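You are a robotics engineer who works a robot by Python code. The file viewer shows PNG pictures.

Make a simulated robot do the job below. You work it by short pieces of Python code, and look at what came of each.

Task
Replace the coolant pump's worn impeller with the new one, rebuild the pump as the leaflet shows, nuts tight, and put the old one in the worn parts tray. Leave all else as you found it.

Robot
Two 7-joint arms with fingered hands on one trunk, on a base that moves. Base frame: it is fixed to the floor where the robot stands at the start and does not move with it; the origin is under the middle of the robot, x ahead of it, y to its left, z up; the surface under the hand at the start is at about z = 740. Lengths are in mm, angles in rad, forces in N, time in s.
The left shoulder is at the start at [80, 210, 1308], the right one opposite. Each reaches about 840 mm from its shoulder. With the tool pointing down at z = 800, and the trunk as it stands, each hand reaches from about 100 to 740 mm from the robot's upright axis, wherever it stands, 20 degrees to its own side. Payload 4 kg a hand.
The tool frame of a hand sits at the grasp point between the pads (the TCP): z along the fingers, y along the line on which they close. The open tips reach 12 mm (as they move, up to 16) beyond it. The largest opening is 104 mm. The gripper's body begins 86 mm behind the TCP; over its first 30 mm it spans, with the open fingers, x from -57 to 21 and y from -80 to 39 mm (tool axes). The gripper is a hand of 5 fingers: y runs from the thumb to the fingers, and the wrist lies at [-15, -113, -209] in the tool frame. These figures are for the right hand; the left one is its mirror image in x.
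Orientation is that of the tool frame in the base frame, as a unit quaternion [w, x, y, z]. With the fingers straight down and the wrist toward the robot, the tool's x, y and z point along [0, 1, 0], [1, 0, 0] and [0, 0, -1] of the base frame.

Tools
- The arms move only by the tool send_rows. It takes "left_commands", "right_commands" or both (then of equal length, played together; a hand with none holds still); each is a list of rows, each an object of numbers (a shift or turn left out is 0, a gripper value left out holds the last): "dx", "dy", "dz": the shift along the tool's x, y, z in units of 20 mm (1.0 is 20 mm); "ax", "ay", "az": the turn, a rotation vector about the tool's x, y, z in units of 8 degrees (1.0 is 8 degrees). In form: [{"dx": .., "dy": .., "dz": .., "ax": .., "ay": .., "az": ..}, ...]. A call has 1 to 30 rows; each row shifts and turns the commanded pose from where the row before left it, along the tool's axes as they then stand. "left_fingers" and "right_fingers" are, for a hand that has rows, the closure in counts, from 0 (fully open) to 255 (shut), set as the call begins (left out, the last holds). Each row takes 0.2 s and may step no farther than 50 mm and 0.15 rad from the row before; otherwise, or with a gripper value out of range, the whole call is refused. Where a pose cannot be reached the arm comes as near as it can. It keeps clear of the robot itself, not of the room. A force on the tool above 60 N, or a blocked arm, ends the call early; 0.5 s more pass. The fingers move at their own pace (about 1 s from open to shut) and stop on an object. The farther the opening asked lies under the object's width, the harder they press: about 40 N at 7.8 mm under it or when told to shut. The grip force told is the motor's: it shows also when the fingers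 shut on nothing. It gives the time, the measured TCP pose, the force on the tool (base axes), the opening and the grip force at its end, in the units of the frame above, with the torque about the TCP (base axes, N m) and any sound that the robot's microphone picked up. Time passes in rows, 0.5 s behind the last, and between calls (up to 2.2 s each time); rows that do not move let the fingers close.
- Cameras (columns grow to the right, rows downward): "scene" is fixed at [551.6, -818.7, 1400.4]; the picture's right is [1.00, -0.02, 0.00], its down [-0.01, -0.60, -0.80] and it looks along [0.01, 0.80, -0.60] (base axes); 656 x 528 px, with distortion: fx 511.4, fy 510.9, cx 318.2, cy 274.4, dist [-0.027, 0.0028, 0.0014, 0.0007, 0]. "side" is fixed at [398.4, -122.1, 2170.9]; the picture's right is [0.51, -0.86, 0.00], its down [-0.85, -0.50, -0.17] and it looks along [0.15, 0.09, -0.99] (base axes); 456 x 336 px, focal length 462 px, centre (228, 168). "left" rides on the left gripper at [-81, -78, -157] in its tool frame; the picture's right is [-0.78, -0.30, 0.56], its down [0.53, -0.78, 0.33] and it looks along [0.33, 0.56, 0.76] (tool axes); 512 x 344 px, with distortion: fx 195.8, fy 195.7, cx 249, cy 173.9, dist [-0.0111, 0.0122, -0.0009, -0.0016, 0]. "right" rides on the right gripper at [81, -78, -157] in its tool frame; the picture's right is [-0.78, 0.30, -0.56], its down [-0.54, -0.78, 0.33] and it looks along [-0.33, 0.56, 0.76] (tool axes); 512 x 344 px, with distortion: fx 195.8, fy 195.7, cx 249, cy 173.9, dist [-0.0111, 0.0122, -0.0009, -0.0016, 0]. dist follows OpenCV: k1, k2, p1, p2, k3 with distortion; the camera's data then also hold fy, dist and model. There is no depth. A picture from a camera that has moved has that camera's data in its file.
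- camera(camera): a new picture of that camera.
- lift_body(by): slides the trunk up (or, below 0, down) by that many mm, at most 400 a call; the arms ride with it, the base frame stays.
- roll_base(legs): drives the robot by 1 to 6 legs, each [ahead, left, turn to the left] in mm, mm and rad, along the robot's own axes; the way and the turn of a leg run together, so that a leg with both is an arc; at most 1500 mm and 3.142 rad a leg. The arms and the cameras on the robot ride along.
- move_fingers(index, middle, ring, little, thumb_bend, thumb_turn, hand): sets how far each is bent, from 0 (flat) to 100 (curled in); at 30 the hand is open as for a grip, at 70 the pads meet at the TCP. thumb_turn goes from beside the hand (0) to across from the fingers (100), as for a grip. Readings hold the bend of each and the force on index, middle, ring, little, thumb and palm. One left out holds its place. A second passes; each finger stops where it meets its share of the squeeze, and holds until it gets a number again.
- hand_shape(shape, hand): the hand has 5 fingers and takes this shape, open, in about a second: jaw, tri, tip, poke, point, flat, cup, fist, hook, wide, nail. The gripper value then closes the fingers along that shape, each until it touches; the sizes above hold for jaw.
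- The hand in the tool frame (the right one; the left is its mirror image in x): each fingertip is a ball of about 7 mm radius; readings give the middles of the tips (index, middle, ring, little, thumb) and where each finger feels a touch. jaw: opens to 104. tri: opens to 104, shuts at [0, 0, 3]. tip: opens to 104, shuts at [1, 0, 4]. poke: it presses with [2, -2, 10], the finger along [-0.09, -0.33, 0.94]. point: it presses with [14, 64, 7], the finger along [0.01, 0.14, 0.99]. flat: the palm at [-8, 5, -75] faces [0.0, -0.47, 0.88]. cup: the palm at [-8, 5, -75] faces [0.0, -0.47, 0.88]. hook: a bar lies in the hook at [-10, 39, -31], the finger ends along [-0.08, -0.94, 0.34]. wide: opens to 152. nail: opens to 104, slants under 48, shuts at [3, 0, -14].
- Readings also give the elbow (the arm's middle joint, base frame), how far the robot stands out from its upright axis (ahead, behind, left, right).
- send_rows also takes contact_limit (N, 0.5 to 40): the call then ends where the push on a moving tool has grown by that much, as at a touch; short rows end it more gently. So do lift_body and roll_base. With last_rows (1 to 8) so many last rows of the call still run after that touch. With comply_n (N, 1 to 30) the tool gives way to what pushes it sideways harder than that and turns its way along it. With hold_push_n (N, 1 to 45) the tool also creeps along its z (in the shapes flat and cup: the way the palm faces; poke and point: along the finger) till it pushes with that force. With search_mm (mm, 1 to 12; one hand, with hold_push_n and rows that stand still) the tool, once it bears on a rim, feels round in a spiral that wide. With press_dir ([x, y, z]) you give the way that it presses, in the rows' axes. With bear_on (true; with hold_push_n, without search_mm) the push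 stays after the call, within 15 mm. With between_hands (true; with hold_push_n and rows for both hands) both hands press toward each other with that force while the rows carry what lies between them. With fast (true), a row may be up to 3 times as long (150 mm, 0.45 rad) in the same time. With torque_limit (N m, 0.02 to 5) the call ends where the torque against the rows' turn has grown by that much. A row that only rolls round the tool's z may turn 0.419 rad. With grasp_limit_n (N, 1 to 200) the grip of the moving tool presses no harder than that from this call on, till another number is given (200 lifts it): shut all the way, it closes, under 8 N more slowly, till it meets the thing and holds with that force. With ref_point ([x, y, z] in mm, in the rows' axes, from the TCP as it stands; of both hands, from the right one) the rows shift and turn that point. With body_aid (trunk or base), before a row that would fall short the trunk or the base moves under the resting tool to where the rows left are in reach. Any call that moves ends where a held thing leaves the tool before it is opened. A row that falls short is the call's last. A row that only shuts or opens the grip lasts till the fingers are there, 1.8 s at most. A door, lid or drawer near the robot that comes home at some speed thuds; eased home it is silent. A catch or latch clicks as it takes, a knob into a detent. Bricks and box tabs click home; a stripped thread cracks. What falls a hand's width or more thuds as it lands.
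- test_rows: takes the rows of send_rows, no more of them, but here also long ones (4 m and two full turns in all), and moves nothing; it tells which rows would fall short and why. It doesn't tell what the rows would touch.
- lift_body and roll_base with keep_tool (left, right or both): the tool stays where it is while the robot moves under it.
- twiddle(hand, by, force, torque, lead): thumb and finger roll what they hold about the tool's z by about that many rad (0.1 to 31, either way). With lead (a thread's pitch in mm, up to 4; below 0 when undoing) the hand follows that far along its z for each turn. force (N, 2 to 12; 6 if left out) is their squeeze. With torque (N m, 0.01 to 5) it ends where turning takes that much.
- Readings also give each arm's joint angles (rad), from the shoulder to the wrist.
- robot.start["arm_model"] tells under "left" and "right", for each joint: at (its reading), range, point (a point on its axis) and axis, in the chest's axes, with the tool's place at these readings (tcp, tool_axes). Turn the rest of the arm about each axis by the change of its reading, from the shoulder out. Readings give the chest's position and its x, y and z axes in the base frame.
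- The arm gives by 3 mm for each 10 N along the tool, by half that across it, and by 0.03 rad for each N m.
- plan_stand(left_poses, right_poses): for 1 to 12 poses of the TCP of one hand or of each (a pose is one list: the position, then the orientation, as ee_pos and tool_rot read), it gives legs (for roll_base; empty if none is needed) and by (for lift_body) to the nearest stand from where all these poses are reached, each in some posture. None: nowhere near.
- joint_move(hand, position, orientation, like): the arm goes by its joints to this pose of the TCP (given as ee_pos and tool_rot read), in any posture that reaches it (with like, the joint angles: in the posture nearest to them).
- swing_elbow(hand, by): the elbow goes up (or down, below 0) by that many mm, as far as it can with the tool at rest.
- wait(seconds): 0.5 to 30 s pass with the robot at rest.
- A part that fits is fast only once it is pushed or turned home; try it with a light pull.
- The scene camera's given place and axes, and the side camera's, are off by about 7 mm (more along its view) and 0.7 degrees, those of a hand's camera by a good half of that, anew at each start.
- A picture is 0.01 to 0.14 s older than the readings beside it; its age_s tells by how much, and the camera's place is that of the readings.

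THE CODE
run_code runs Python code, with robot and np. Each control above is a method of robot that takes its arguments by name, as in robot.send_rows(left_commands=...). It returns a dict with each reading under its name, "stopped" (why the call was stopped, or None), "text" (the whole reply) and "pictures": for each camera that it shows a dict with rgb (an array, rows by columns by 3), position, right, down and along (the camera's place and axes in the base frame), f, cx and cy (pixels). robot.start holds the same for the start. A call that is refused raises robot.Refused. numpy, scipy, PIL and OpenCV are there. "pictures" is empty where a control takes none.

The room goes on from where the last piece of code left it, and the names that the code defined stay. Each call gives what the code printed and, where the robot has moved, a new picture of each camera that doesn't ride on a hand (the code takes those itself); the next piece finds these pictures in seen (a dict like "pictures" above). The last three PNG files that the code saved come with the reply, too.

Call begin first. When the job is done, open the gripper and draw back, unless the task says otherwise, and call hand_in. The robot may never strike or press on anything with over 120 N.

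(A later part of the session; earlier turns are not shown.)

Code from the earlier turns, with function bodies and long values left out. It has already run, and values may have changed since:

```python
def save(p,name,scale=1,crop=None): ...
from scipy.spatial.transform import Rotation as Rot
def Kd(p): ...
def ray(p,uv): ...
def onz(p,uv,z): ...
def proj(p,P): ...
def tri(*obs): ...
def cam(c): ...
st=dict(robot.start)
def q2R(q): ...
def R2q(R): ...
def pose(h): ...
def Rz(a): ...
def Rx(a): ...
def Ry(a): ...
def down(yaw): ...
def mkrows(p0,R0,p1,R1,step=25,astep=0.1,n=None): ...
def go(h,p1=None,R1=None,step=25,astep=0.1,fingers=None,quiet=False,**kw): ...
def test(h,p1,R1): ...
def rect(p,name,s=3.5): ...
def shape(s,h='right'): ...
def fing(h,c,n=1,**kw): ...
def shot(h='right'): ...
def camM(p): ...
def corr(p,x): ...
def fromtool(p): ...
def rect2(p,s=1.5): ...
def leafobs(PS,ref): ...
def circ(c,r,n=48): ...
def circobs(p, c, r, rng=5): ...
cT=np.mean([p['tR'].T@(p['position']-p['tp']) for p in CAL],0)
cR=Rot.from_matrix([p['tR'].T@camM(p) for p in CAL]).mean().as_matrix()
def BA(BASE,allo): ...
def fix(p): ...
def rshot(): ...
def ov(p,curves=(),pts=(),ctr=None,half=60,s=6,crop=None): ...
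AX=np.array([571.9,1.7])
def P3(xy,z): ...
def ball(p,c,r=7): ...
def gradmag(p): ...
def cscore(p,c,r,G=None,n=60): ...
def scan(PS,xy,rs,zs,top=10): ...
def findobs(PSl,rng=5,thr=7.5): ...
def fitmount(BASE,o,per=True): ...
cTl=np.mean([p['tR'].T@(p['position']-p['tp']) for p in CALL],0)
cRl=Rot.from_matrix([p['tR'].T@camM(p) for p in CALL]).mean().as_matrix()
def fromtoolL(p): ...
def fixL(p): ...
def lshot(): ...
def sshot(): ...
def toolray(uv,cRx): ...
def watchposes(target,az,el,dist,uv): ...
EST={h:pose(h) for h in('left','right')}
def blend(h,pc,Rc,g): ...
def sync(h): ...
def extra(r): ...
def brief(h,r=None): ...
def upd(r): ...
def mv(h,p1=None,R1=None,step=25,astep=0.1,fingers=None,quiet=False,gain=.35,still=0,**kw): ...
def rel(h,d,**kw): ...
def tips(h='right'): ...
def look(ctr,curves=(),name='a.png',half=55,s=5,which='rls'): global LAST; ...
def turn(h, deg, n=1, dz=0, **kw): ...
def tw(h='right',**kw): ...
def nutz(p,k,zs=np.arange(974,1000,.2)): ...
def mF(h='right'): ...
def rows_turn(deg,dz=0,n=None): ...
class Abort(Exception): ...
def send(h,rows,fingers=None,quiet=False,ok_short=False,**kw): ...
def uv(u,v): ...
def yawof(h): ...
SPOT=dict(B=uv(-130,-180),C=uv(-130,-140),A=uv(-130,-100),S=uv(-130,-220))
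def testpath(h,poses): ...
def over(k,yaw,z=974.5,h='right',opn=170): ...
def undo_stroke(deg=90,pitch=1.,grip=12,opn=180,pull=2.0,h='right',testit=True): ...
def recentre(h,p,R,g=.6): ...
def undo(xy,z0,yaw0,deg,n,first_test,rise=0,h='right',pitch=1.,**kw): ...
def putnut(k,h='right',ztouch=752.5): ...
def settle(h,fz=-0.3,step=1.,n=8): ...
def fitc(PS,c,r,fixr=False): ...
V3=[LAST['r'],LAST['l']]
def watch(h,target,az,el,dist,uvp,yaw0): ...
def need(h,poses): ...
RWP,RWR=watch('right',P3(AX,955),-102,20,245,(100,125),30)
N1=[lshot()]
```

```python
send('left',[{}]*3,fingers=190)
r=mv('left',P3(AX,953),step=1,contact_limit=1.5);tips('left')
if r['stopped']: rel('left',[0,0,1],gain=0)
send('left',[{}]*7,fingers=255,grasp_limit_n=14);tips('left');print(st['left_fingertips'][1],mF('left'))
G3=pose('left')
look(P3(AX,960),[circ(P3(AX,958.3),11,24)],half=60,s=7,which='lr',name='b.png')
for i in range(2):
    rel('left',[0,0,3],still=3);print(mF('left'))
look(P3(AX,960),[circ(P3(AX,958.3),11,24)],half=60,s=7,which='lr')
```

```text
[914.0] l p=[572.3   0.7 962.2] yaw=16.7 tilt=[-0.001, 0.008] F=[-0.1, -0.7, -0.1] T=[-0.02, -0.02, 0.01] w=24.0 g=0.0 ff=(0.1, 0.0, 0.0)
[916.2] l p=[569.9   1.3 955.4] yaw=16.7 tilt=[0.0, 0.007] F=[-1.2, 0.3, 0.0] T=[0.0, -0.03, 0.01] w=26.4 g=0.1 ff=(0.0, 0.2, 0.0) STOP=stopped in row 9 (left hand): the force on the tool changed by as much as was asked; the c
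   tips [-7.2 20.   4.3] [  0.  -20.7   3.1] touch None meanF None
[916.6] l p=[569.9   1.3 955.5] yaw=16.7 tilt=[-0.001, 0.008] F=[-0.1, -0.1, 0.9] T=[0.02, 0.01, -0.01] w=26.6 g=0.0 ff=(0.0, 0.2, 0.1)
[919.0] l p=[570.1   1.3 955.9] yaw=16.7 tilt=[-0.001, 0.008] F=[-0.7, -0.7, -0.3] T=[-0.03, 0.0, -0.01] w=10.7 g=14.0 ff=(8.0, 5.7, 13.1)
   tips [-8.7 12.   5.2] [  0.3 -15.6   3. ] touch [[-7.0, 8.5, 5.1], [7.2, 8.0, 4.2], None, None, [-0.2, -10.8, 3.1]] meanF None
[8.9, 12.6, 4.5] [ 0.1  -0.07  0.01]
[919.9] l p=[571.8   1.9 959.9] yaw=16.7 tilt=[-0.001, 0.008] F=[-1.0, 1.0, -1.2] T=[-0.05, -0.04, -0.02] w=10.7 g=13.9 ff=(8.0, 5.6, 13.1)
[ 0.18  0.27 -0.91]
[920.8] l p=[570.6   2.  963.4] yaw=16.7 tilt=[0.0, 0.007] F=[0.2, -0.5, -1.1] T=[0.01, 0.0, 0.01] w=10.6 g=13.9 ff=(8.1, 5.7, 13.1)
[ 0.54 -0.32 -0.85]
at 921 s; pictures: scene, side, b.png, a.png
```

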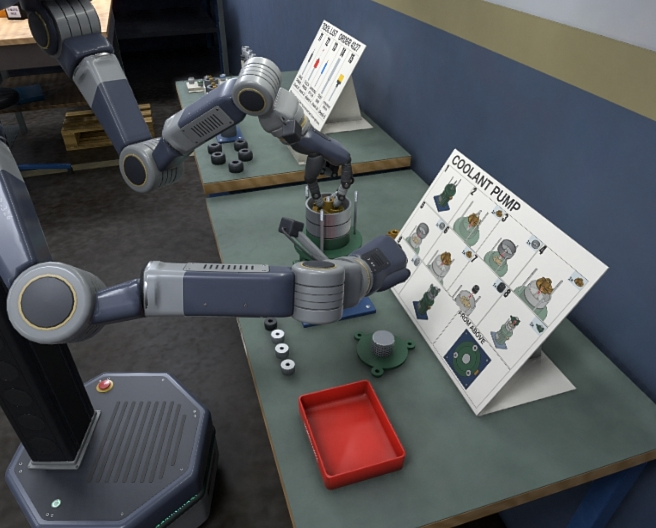

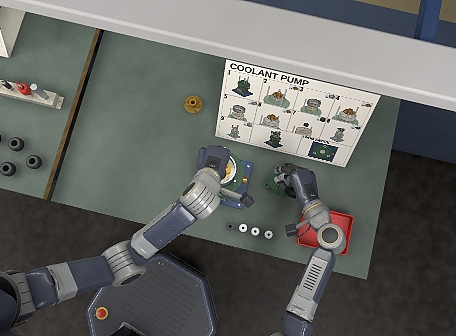

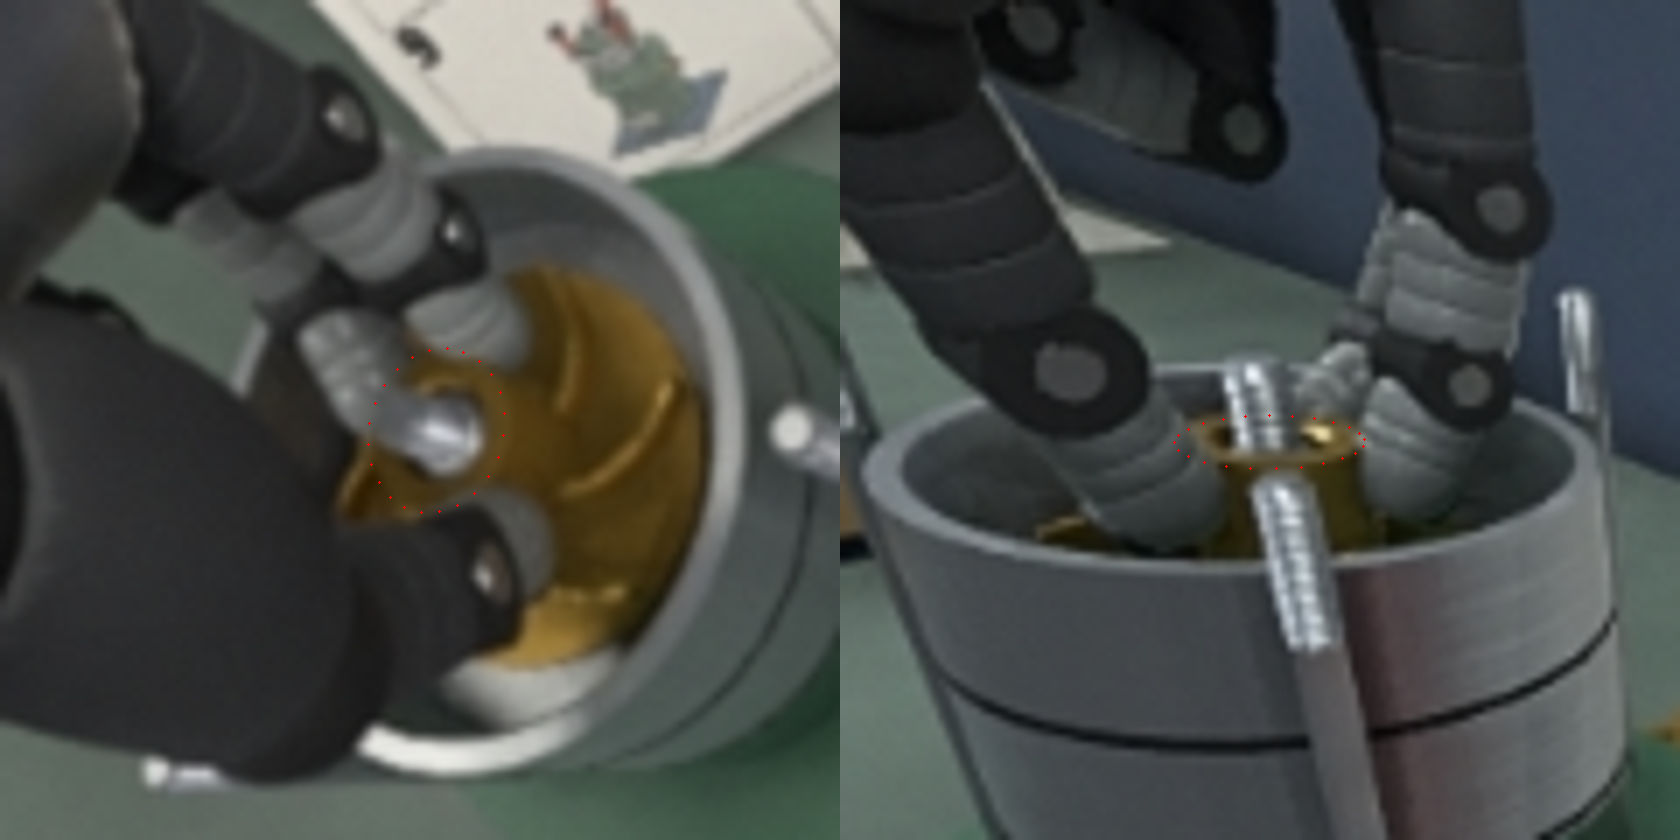

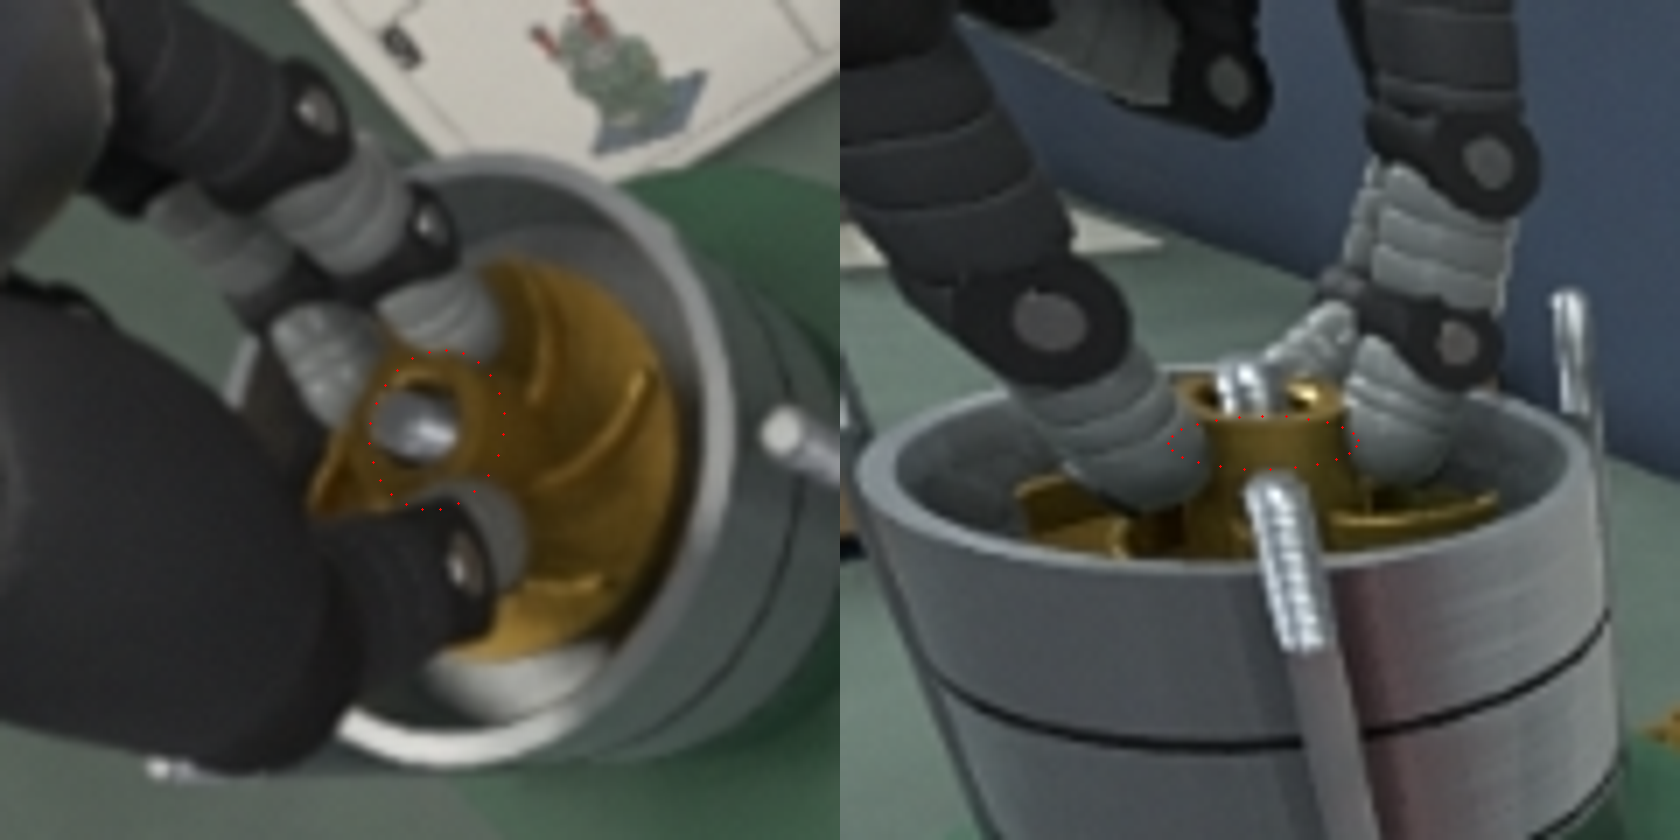

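```python
SPOT.update(I3=uv(-100,130),R2=uv(-90,240),I2=uv(40,200),R1=uv(30,330))
r=mv('left',P3(EST['left'][0],1000),step=3,contact_limit=4)
if r['stopped']: raise Abort('x')
mv('left',P3(AX,1025),still=2)
look(P3(AX,985),half=70,s=6,which='lr',name='b.png');H3=LAST.copy()
def putdown(h,xy,ztouch,yaw,opn,w,zc=1025,below=8):
    need(h,[(P3(xy,zc),down(yaw)),(P3(xy,ztouch),down(yaw))])
    mv(h,P3(xy,zc),down(yaw),step=18,quiet=True)
    mv(h,P3(xy,ztouch+14),step=18,quiet=True)
    r=mv(h,P3(xy,ztouch-below),step=1.2,contact_limit=w+1.5);print(st[h+'_elbow'])
    if not r['stopped']: raise Abort('no touch')
    send(h,[{}]*3,quiet=True);print('  F',mF(h))
    if mF(h)[2]<-0.3: settle(h,step=.7)
    pp=pose(h)
    send(h,[{}]*4,fingers=opn,quiet=True)
    rel(h,[0,0,24],step=5,quiet=True);rel(h,[0,0,30],quiet=True,still=2)
    return pp
PUT={}
PUT['I3']=putdown('left',SPOT['I3'],763,17,170,0.9)
look(P3(SPOT['I3'],750),[circ(P3(SPOT['I3'],765),11,24),circ(P3(SPOT['I3'],744),29)],half=50,s=8,which='l')
```

```text
[923.8] l p=[ 572.4    0.3 1001.7] yaw=16.7 tilt=[-0.001, 0.008] F=[-0.5, 0.2, -0.6] T=[0.01, 0.0, -0.02] w=11.5 g=14.0 ff=(8.7, 5.6, 13.5)
[924.9] l p=[ 573.3    1.1 1024.8] yaw=16.7 tilt=[0.0, 0.007] F=[0.2, 0.1, -0.5] T=[0.01, -0.02, 0.01] w=11.7 g=14.6 ff=(9.9, 6.2, 14.0)
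[934.3] l p=[437.1  96.7 765.2] yaw=17.0 tilt=[-0.002, 0.001] F=[0.3, 0.2, -0.4] T=[0.01, 0.0, 0.01] w=12.5 g=14.1 ff=(8.7, 7.2, 14.1) STOP=stopped in row 14 (left hand): the force on the tool changed by as much as was asked; the 
[64.0, 220.4, 923.4]
  F [-0.09  0.05  0.19]
at 940 s; pictures: scene, side, b.png, a.png
```

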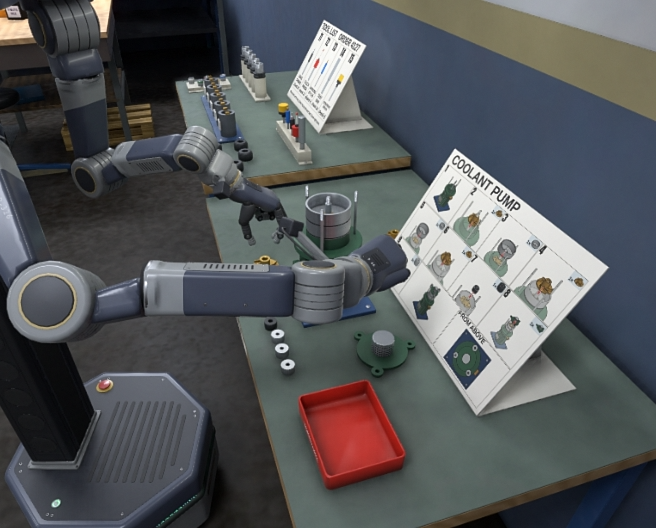

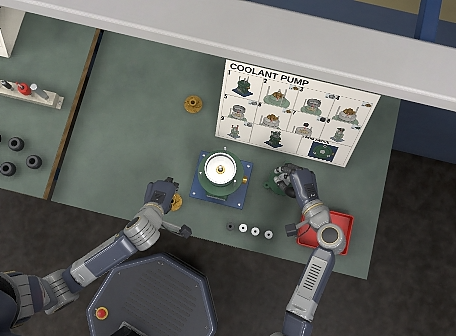

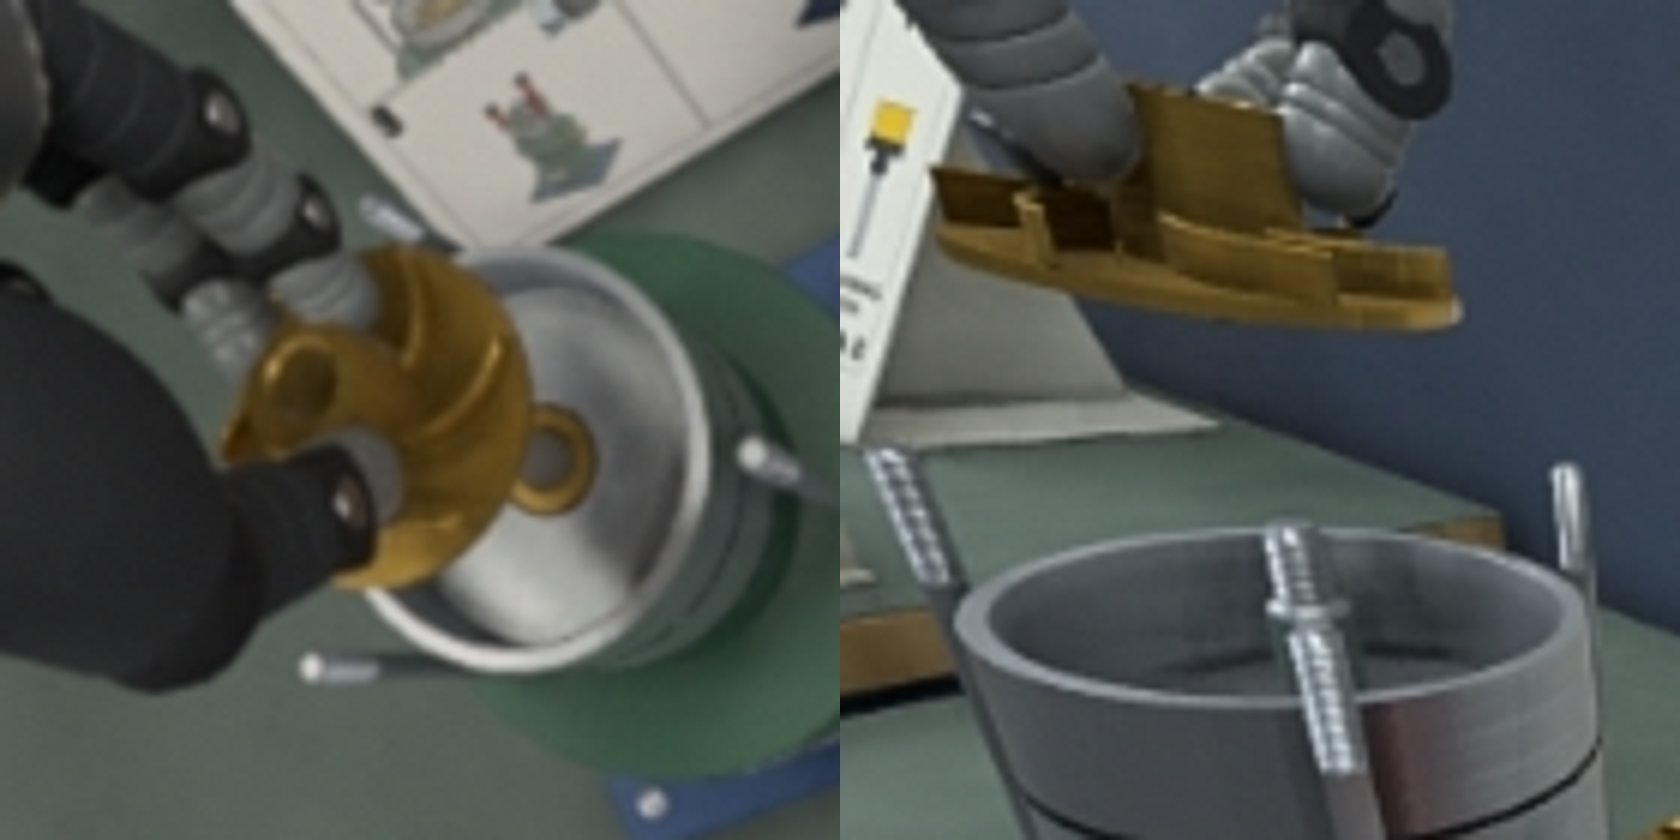

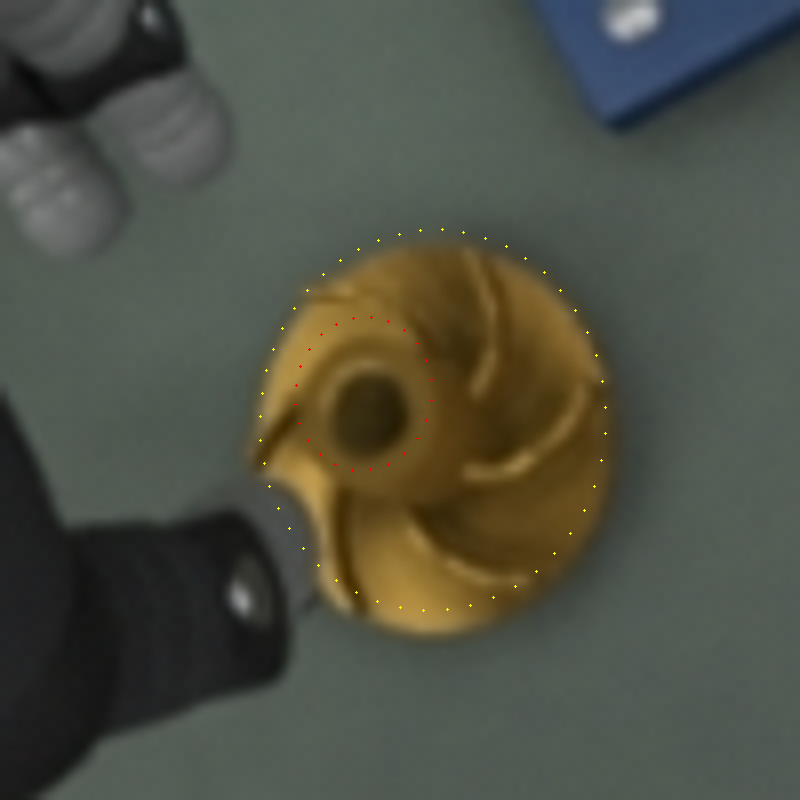

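```python
mv('left',P3(SPOT['I3'],1020),quiet=True)
mv('left',[540,70,1010],down(-10),fingers=0,still=3)
V4=[lshot()]
mv('left',P3(AX,1000),down(-17.5),still=2);print(st['left_fingertips'])
V4.append(lshot());V4.append(rshot())
r=mv('left',P3(AX,952),step=3,contact_limit=2.5)
look(P3(AX,960),[circ(P3(AX,956),42)],half=100,s=4,which='lr')
save(np.hstack([ov(p,ctr=P3(AX,950),half=55,s=6) for p in V4[:2]]),'b.png')
```

```text
[943.8] l p=[ 541.7   70.2 1011.3] yaw=-9.8 tilt=[-0.001, 0.002] F=[-0.2, 1.1, 0.8] T=[-0.01, -0.04, 0.04] w=97.9 g=0.1 ff=(0.0, 0.0, 0.0)
[945.5] l p=[572.9   2.5 999.5] yaw=-17.4 tilt=[-0.001, -0.006] F=[0.3, 0.2, 0.0] T=[-0.01, 0.0, 0.01] w=97.8 g=0.0 ff=(0.0, 0.0, 0.1)
[[-9.6, 57.8, 3.2], [9.2, 58.2, 3.7], [25.4, -6.9, -54.2], [35.5, -7.4, -62.2], [-0.1, -59.6, 0.9]]
[949.6] l p=[571.3   1.7 950.7] yaw=-17.4 tilt=[-0.001, -0.006] F=[0.3, -0.4, -0.1] T=[0.03, -0.02, 0.01] w=97.8 g=0.0 ff=(0.1, 0.0, 0.1)
at 950 s; pictures: scene, side, a.png, b.png
```

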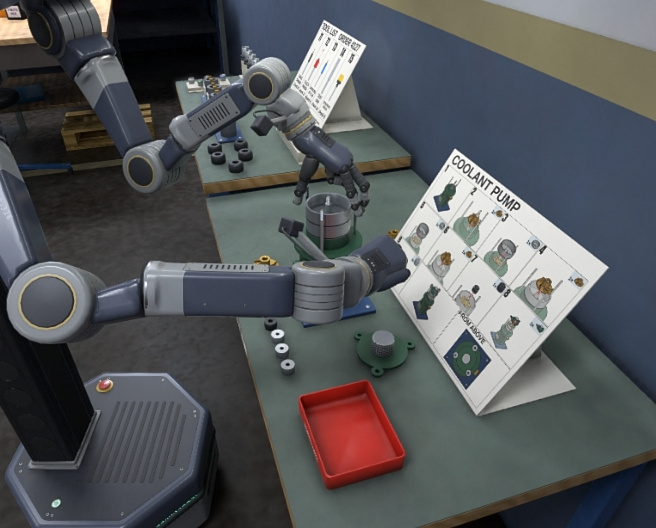

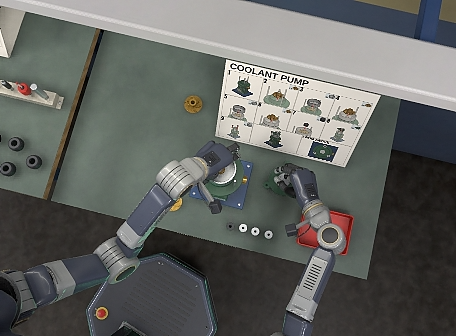

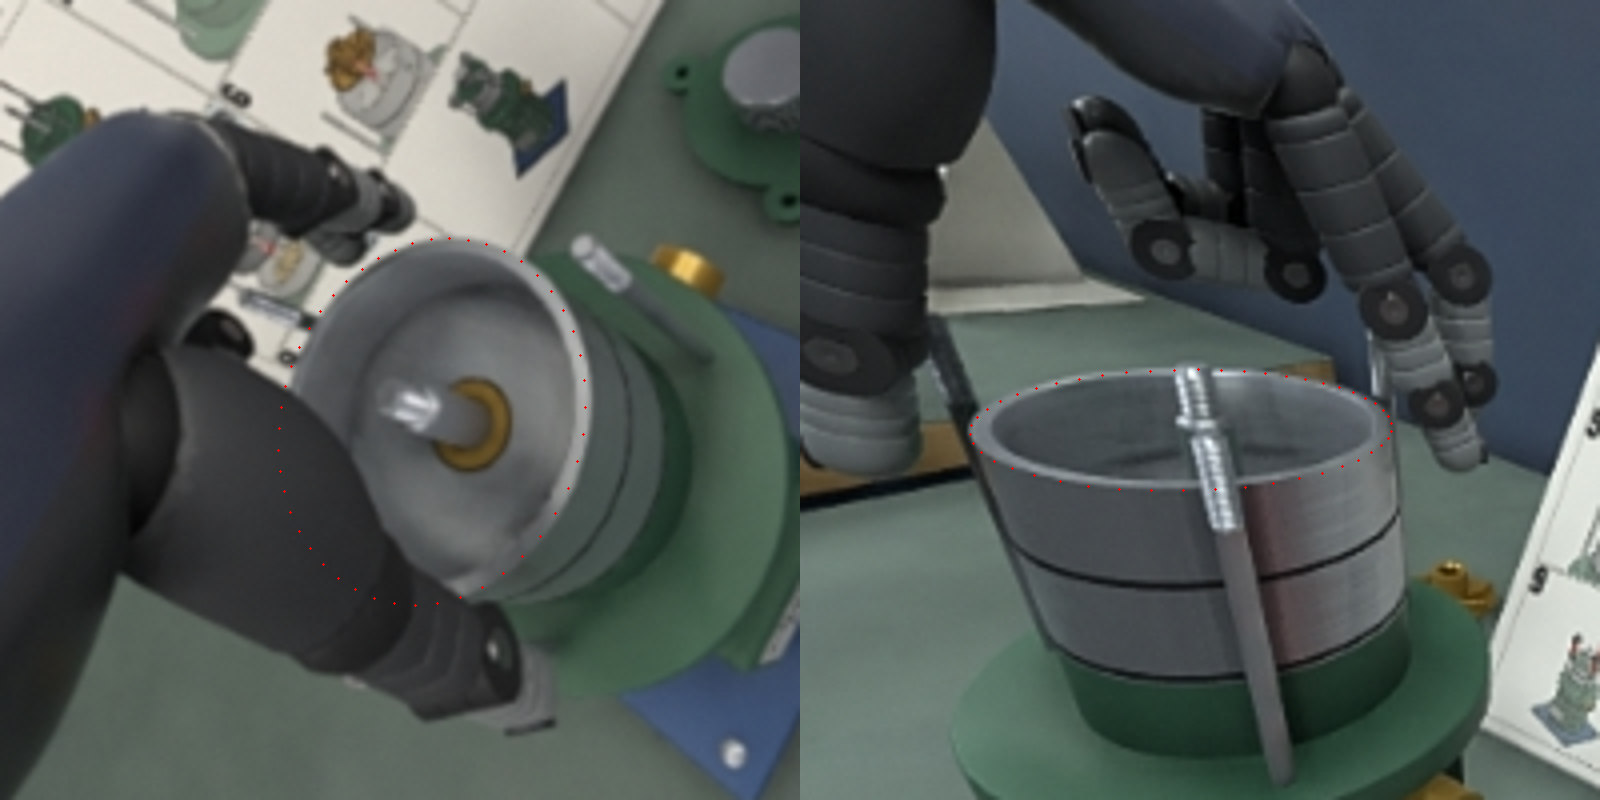

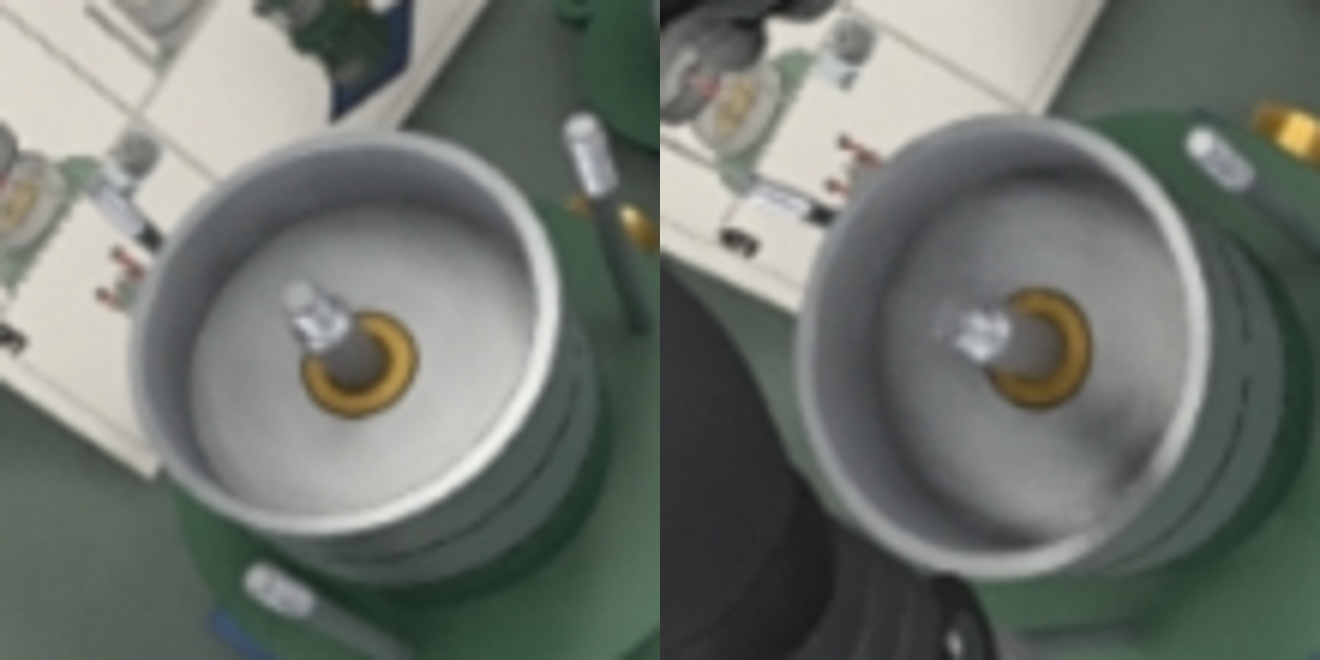

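```python
send('left',[{}]*7,fingers=255,grasp_limit_n=14);tips('left');print(st['left_fingertips'][1],mF('left'))
GR2=pose('left')
look(P3(AX,960),[circ(P3(AX,956),42)],half=100,s=4,which='lr',name='b.png')
for i in range(3):
    rel('left',[0,0,3],still=3);print(mF('left'))
    if mF('left')[2]<-8: break
tips('left')
look(P3(AX,960),[circ(P3(AX,956),42)],half=100,s=4,which='lr')
```

```text
[954.6] l p=[573.1   2.4 950.3] yaw=-17.4 tilt=[-0.004, -0.005] F=[0.0, 0.4, 0.8] T=[0.03, 0.03, 0.01] w=75.3 g=14.3 ff=(7.1, 6.4, 14.2)
   tips [-8.5 46.2  3.7] [  0.4 -44.6   3. ] touch [[-8.9, 42.2, 4.7], [7.1, 42.5, 5.1], None, None, [0.5, -40.3, 2.8]] meanF None
[9.1, 47.1, 4.1] [-0.42  0.29  0.04]
[955.5] l p=[572.2   2.9 954.1] yaw=-17.4 tilt=[-0.004, -0.005] F=[-0.4, 0.2, -2.7] T=[-0.01, -0.02, -0.02] w=75.4 g=14.1 ff=(7.2, 6.3, 14.0)
[-0.61 -0.43 -3.1 ]
[956.4] l p=[572.5   2.1 958.3] yaw=-17.4 tilt=[-0.001, -0.006] F=[0.3, 1.8, -3.4] T=[0.01, 0.02, -0.01] w=75.4 g=13.9 ff=(7.3, 6.5, 13.9)
[ 0.    0.03 -3.24]
[957.3] l p=[572.1   3.2 959.7] yaw=-17.4 tilt=[-0.004, -0.005] F=[0.1, -0.3, -3.7] T=[0.01, 0.01, -0.01] w=75.4 g=13.6 ff=(7.3, 6.4, 13.9)
[-0.26  0.09 -3.07]
   tips [-8.5 46.2  3.7] [  0.4 -44.6   3. ] touch [[-9.8, 42.2, 2.9], [7.3, 42.5, 4.7], None, None, [0.1, -39.7, 3.0]] meanF None
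at 957 s; pictures: scene, side, b.png, a.png
```

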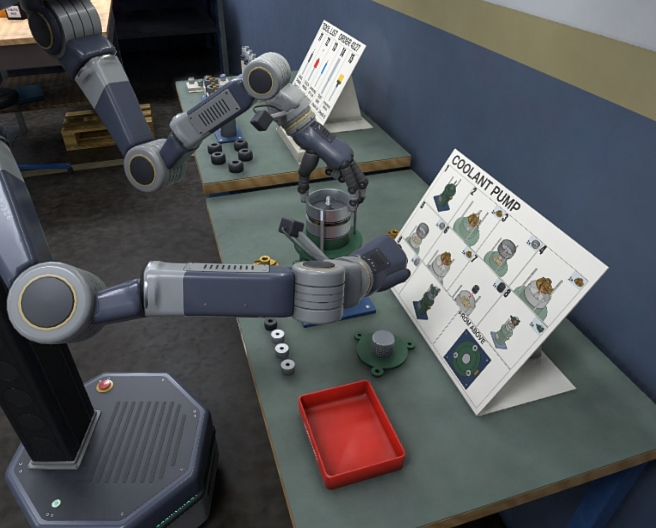

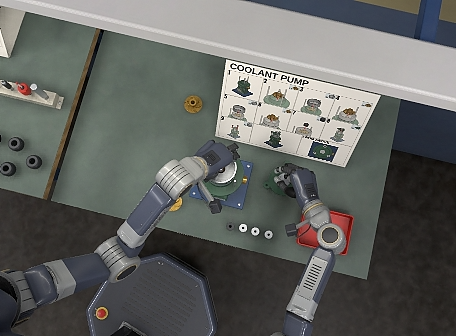

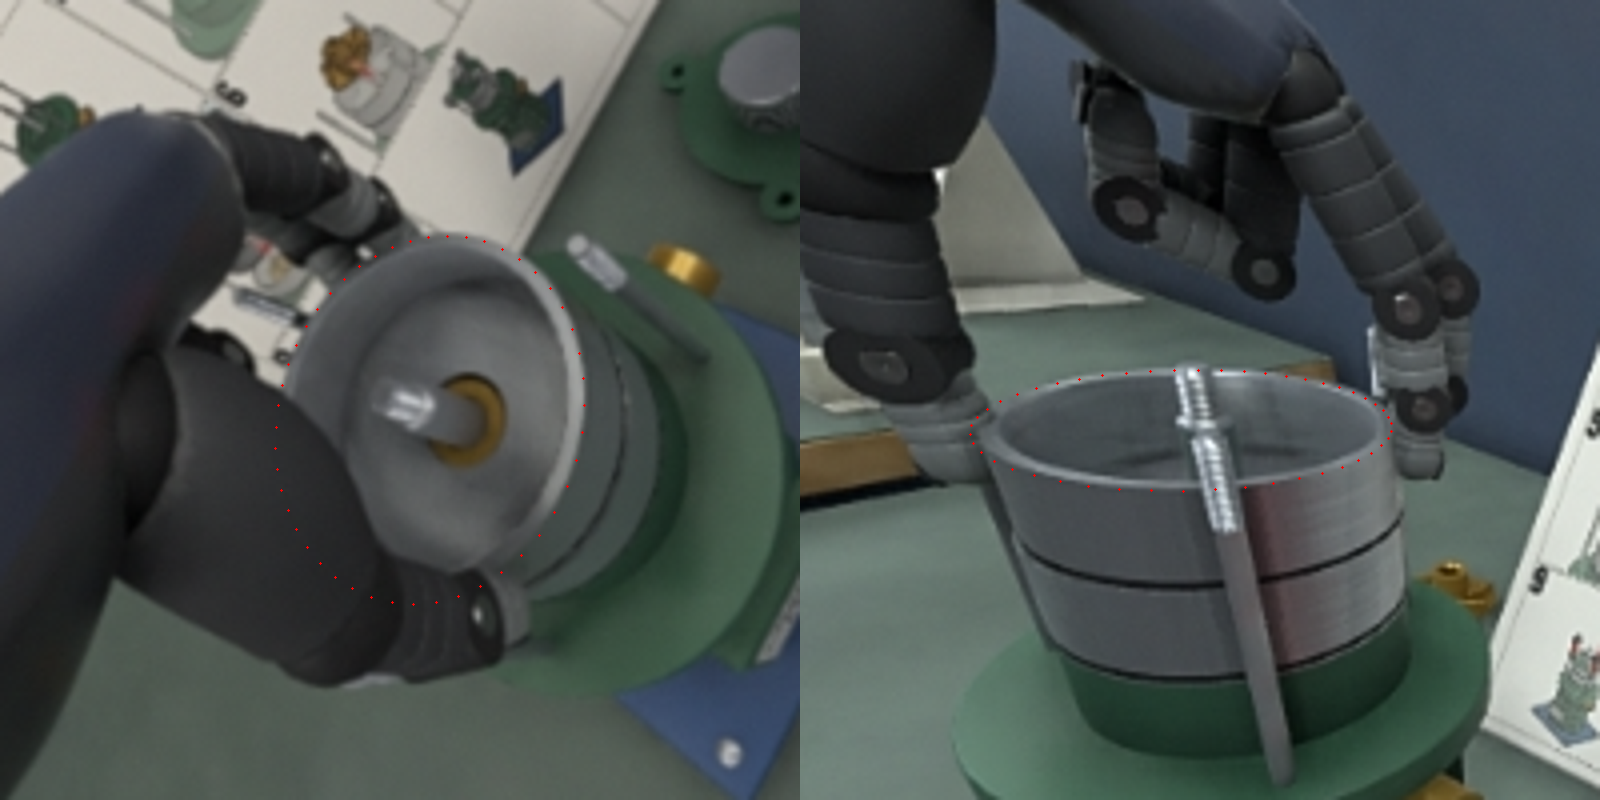

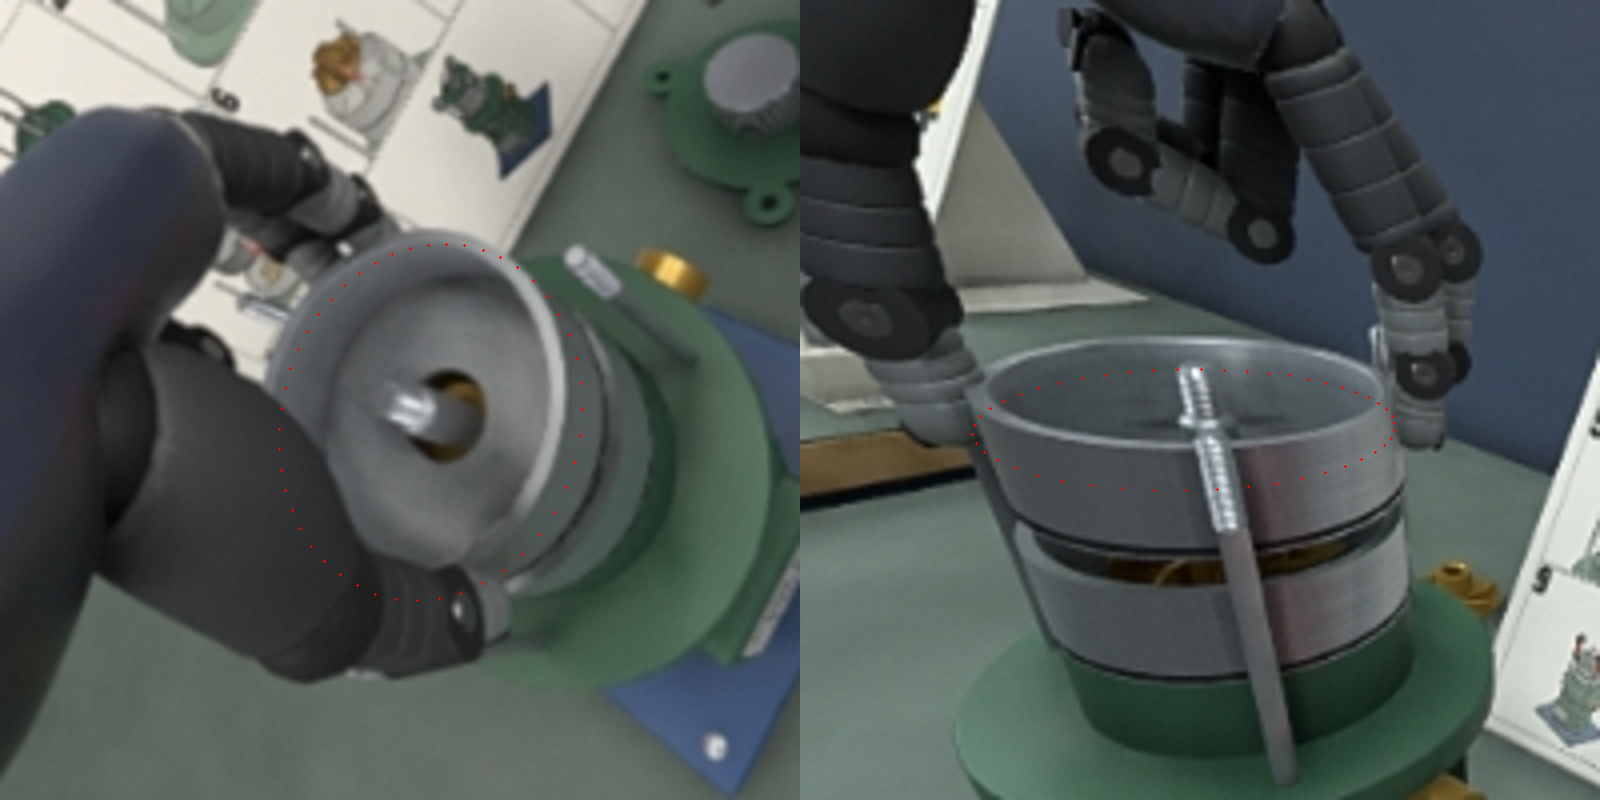

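```python
r=mv('left',P3(EST['left'][0],1005),step=3,contact_limit=4)
if r['stopped']: raise Abort('x')
mv('left',P3(AX,1025),still=2)
look(P3(AX,975),half=100,s=4,which='lr',name='b.png');HR2=LAST.copy()
PUT['R2']=putdown('left',SPOT['R2'],762,-17.5,0,3.1)
look(P3(SPOT['R2'],750),[circ(P3(SPOT['R2'],767),42)],half=70,s=6,which='l',name='c.png')
mv('left',P3(SPOT['R2'],1010),quiet=True)
mv('left',[625,75,1000],down(-5),fingers=178,still=2)
look(P3(AX,925),half=55,s=7,which='lr');V5=[LAST['l'],LAST['r']]
```

```text
[960.7] l p=[ 574.6    3.1 1004.7] yaw=-17.4 tilt=[-0.002, -0.004] F=[-0.6, 0.5, -2.9] T=[0.03, 0.0, 0.0] w=77.1 g=14.2 ff=(7.2, 5.9, 13.4)
[961.6] l p=[ 573.2    1.4 1025.9] yaw=-17.4 tilt=[-0.004, -0.005] F=[-0.1, 0.6, -2.0] T=[0.0, 0.01, 0.0] w=77.1 g=13.8 ff=(7.2, 5.9, 13.2)
[971.2] l p=[417.7 205.  764.3] yaw=-17.8 tilt=[0.002, 0.001] F=[0.9, 1.1, -2.3] T=[-0.02, 0.01, -0.02] w=76.0 g=14.1 ff=(7.4, 6.4, 13.2) STOP=stopped in row 13 (left hand): the force on the tool changed by as much as was asked; the 
[139.2, 11.7, 1007.0]
  F [ 0.32 -0.34 -1.61]
  z 764.2 [ 0.17 -0.72  0.23]
[982.3] l p=[ 625.   76. 1001.] yaw=-4.9 tilt=[0.003, 0.003] F=[0.6, -0.8, -0.4] T=[-0.01, 0.01, 0.03] w=28.5 g=0.1 ff=(0.0, 0.0, 0.1)
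at 982 s; pictures: scene, side, b.png, c.png, a.png
```

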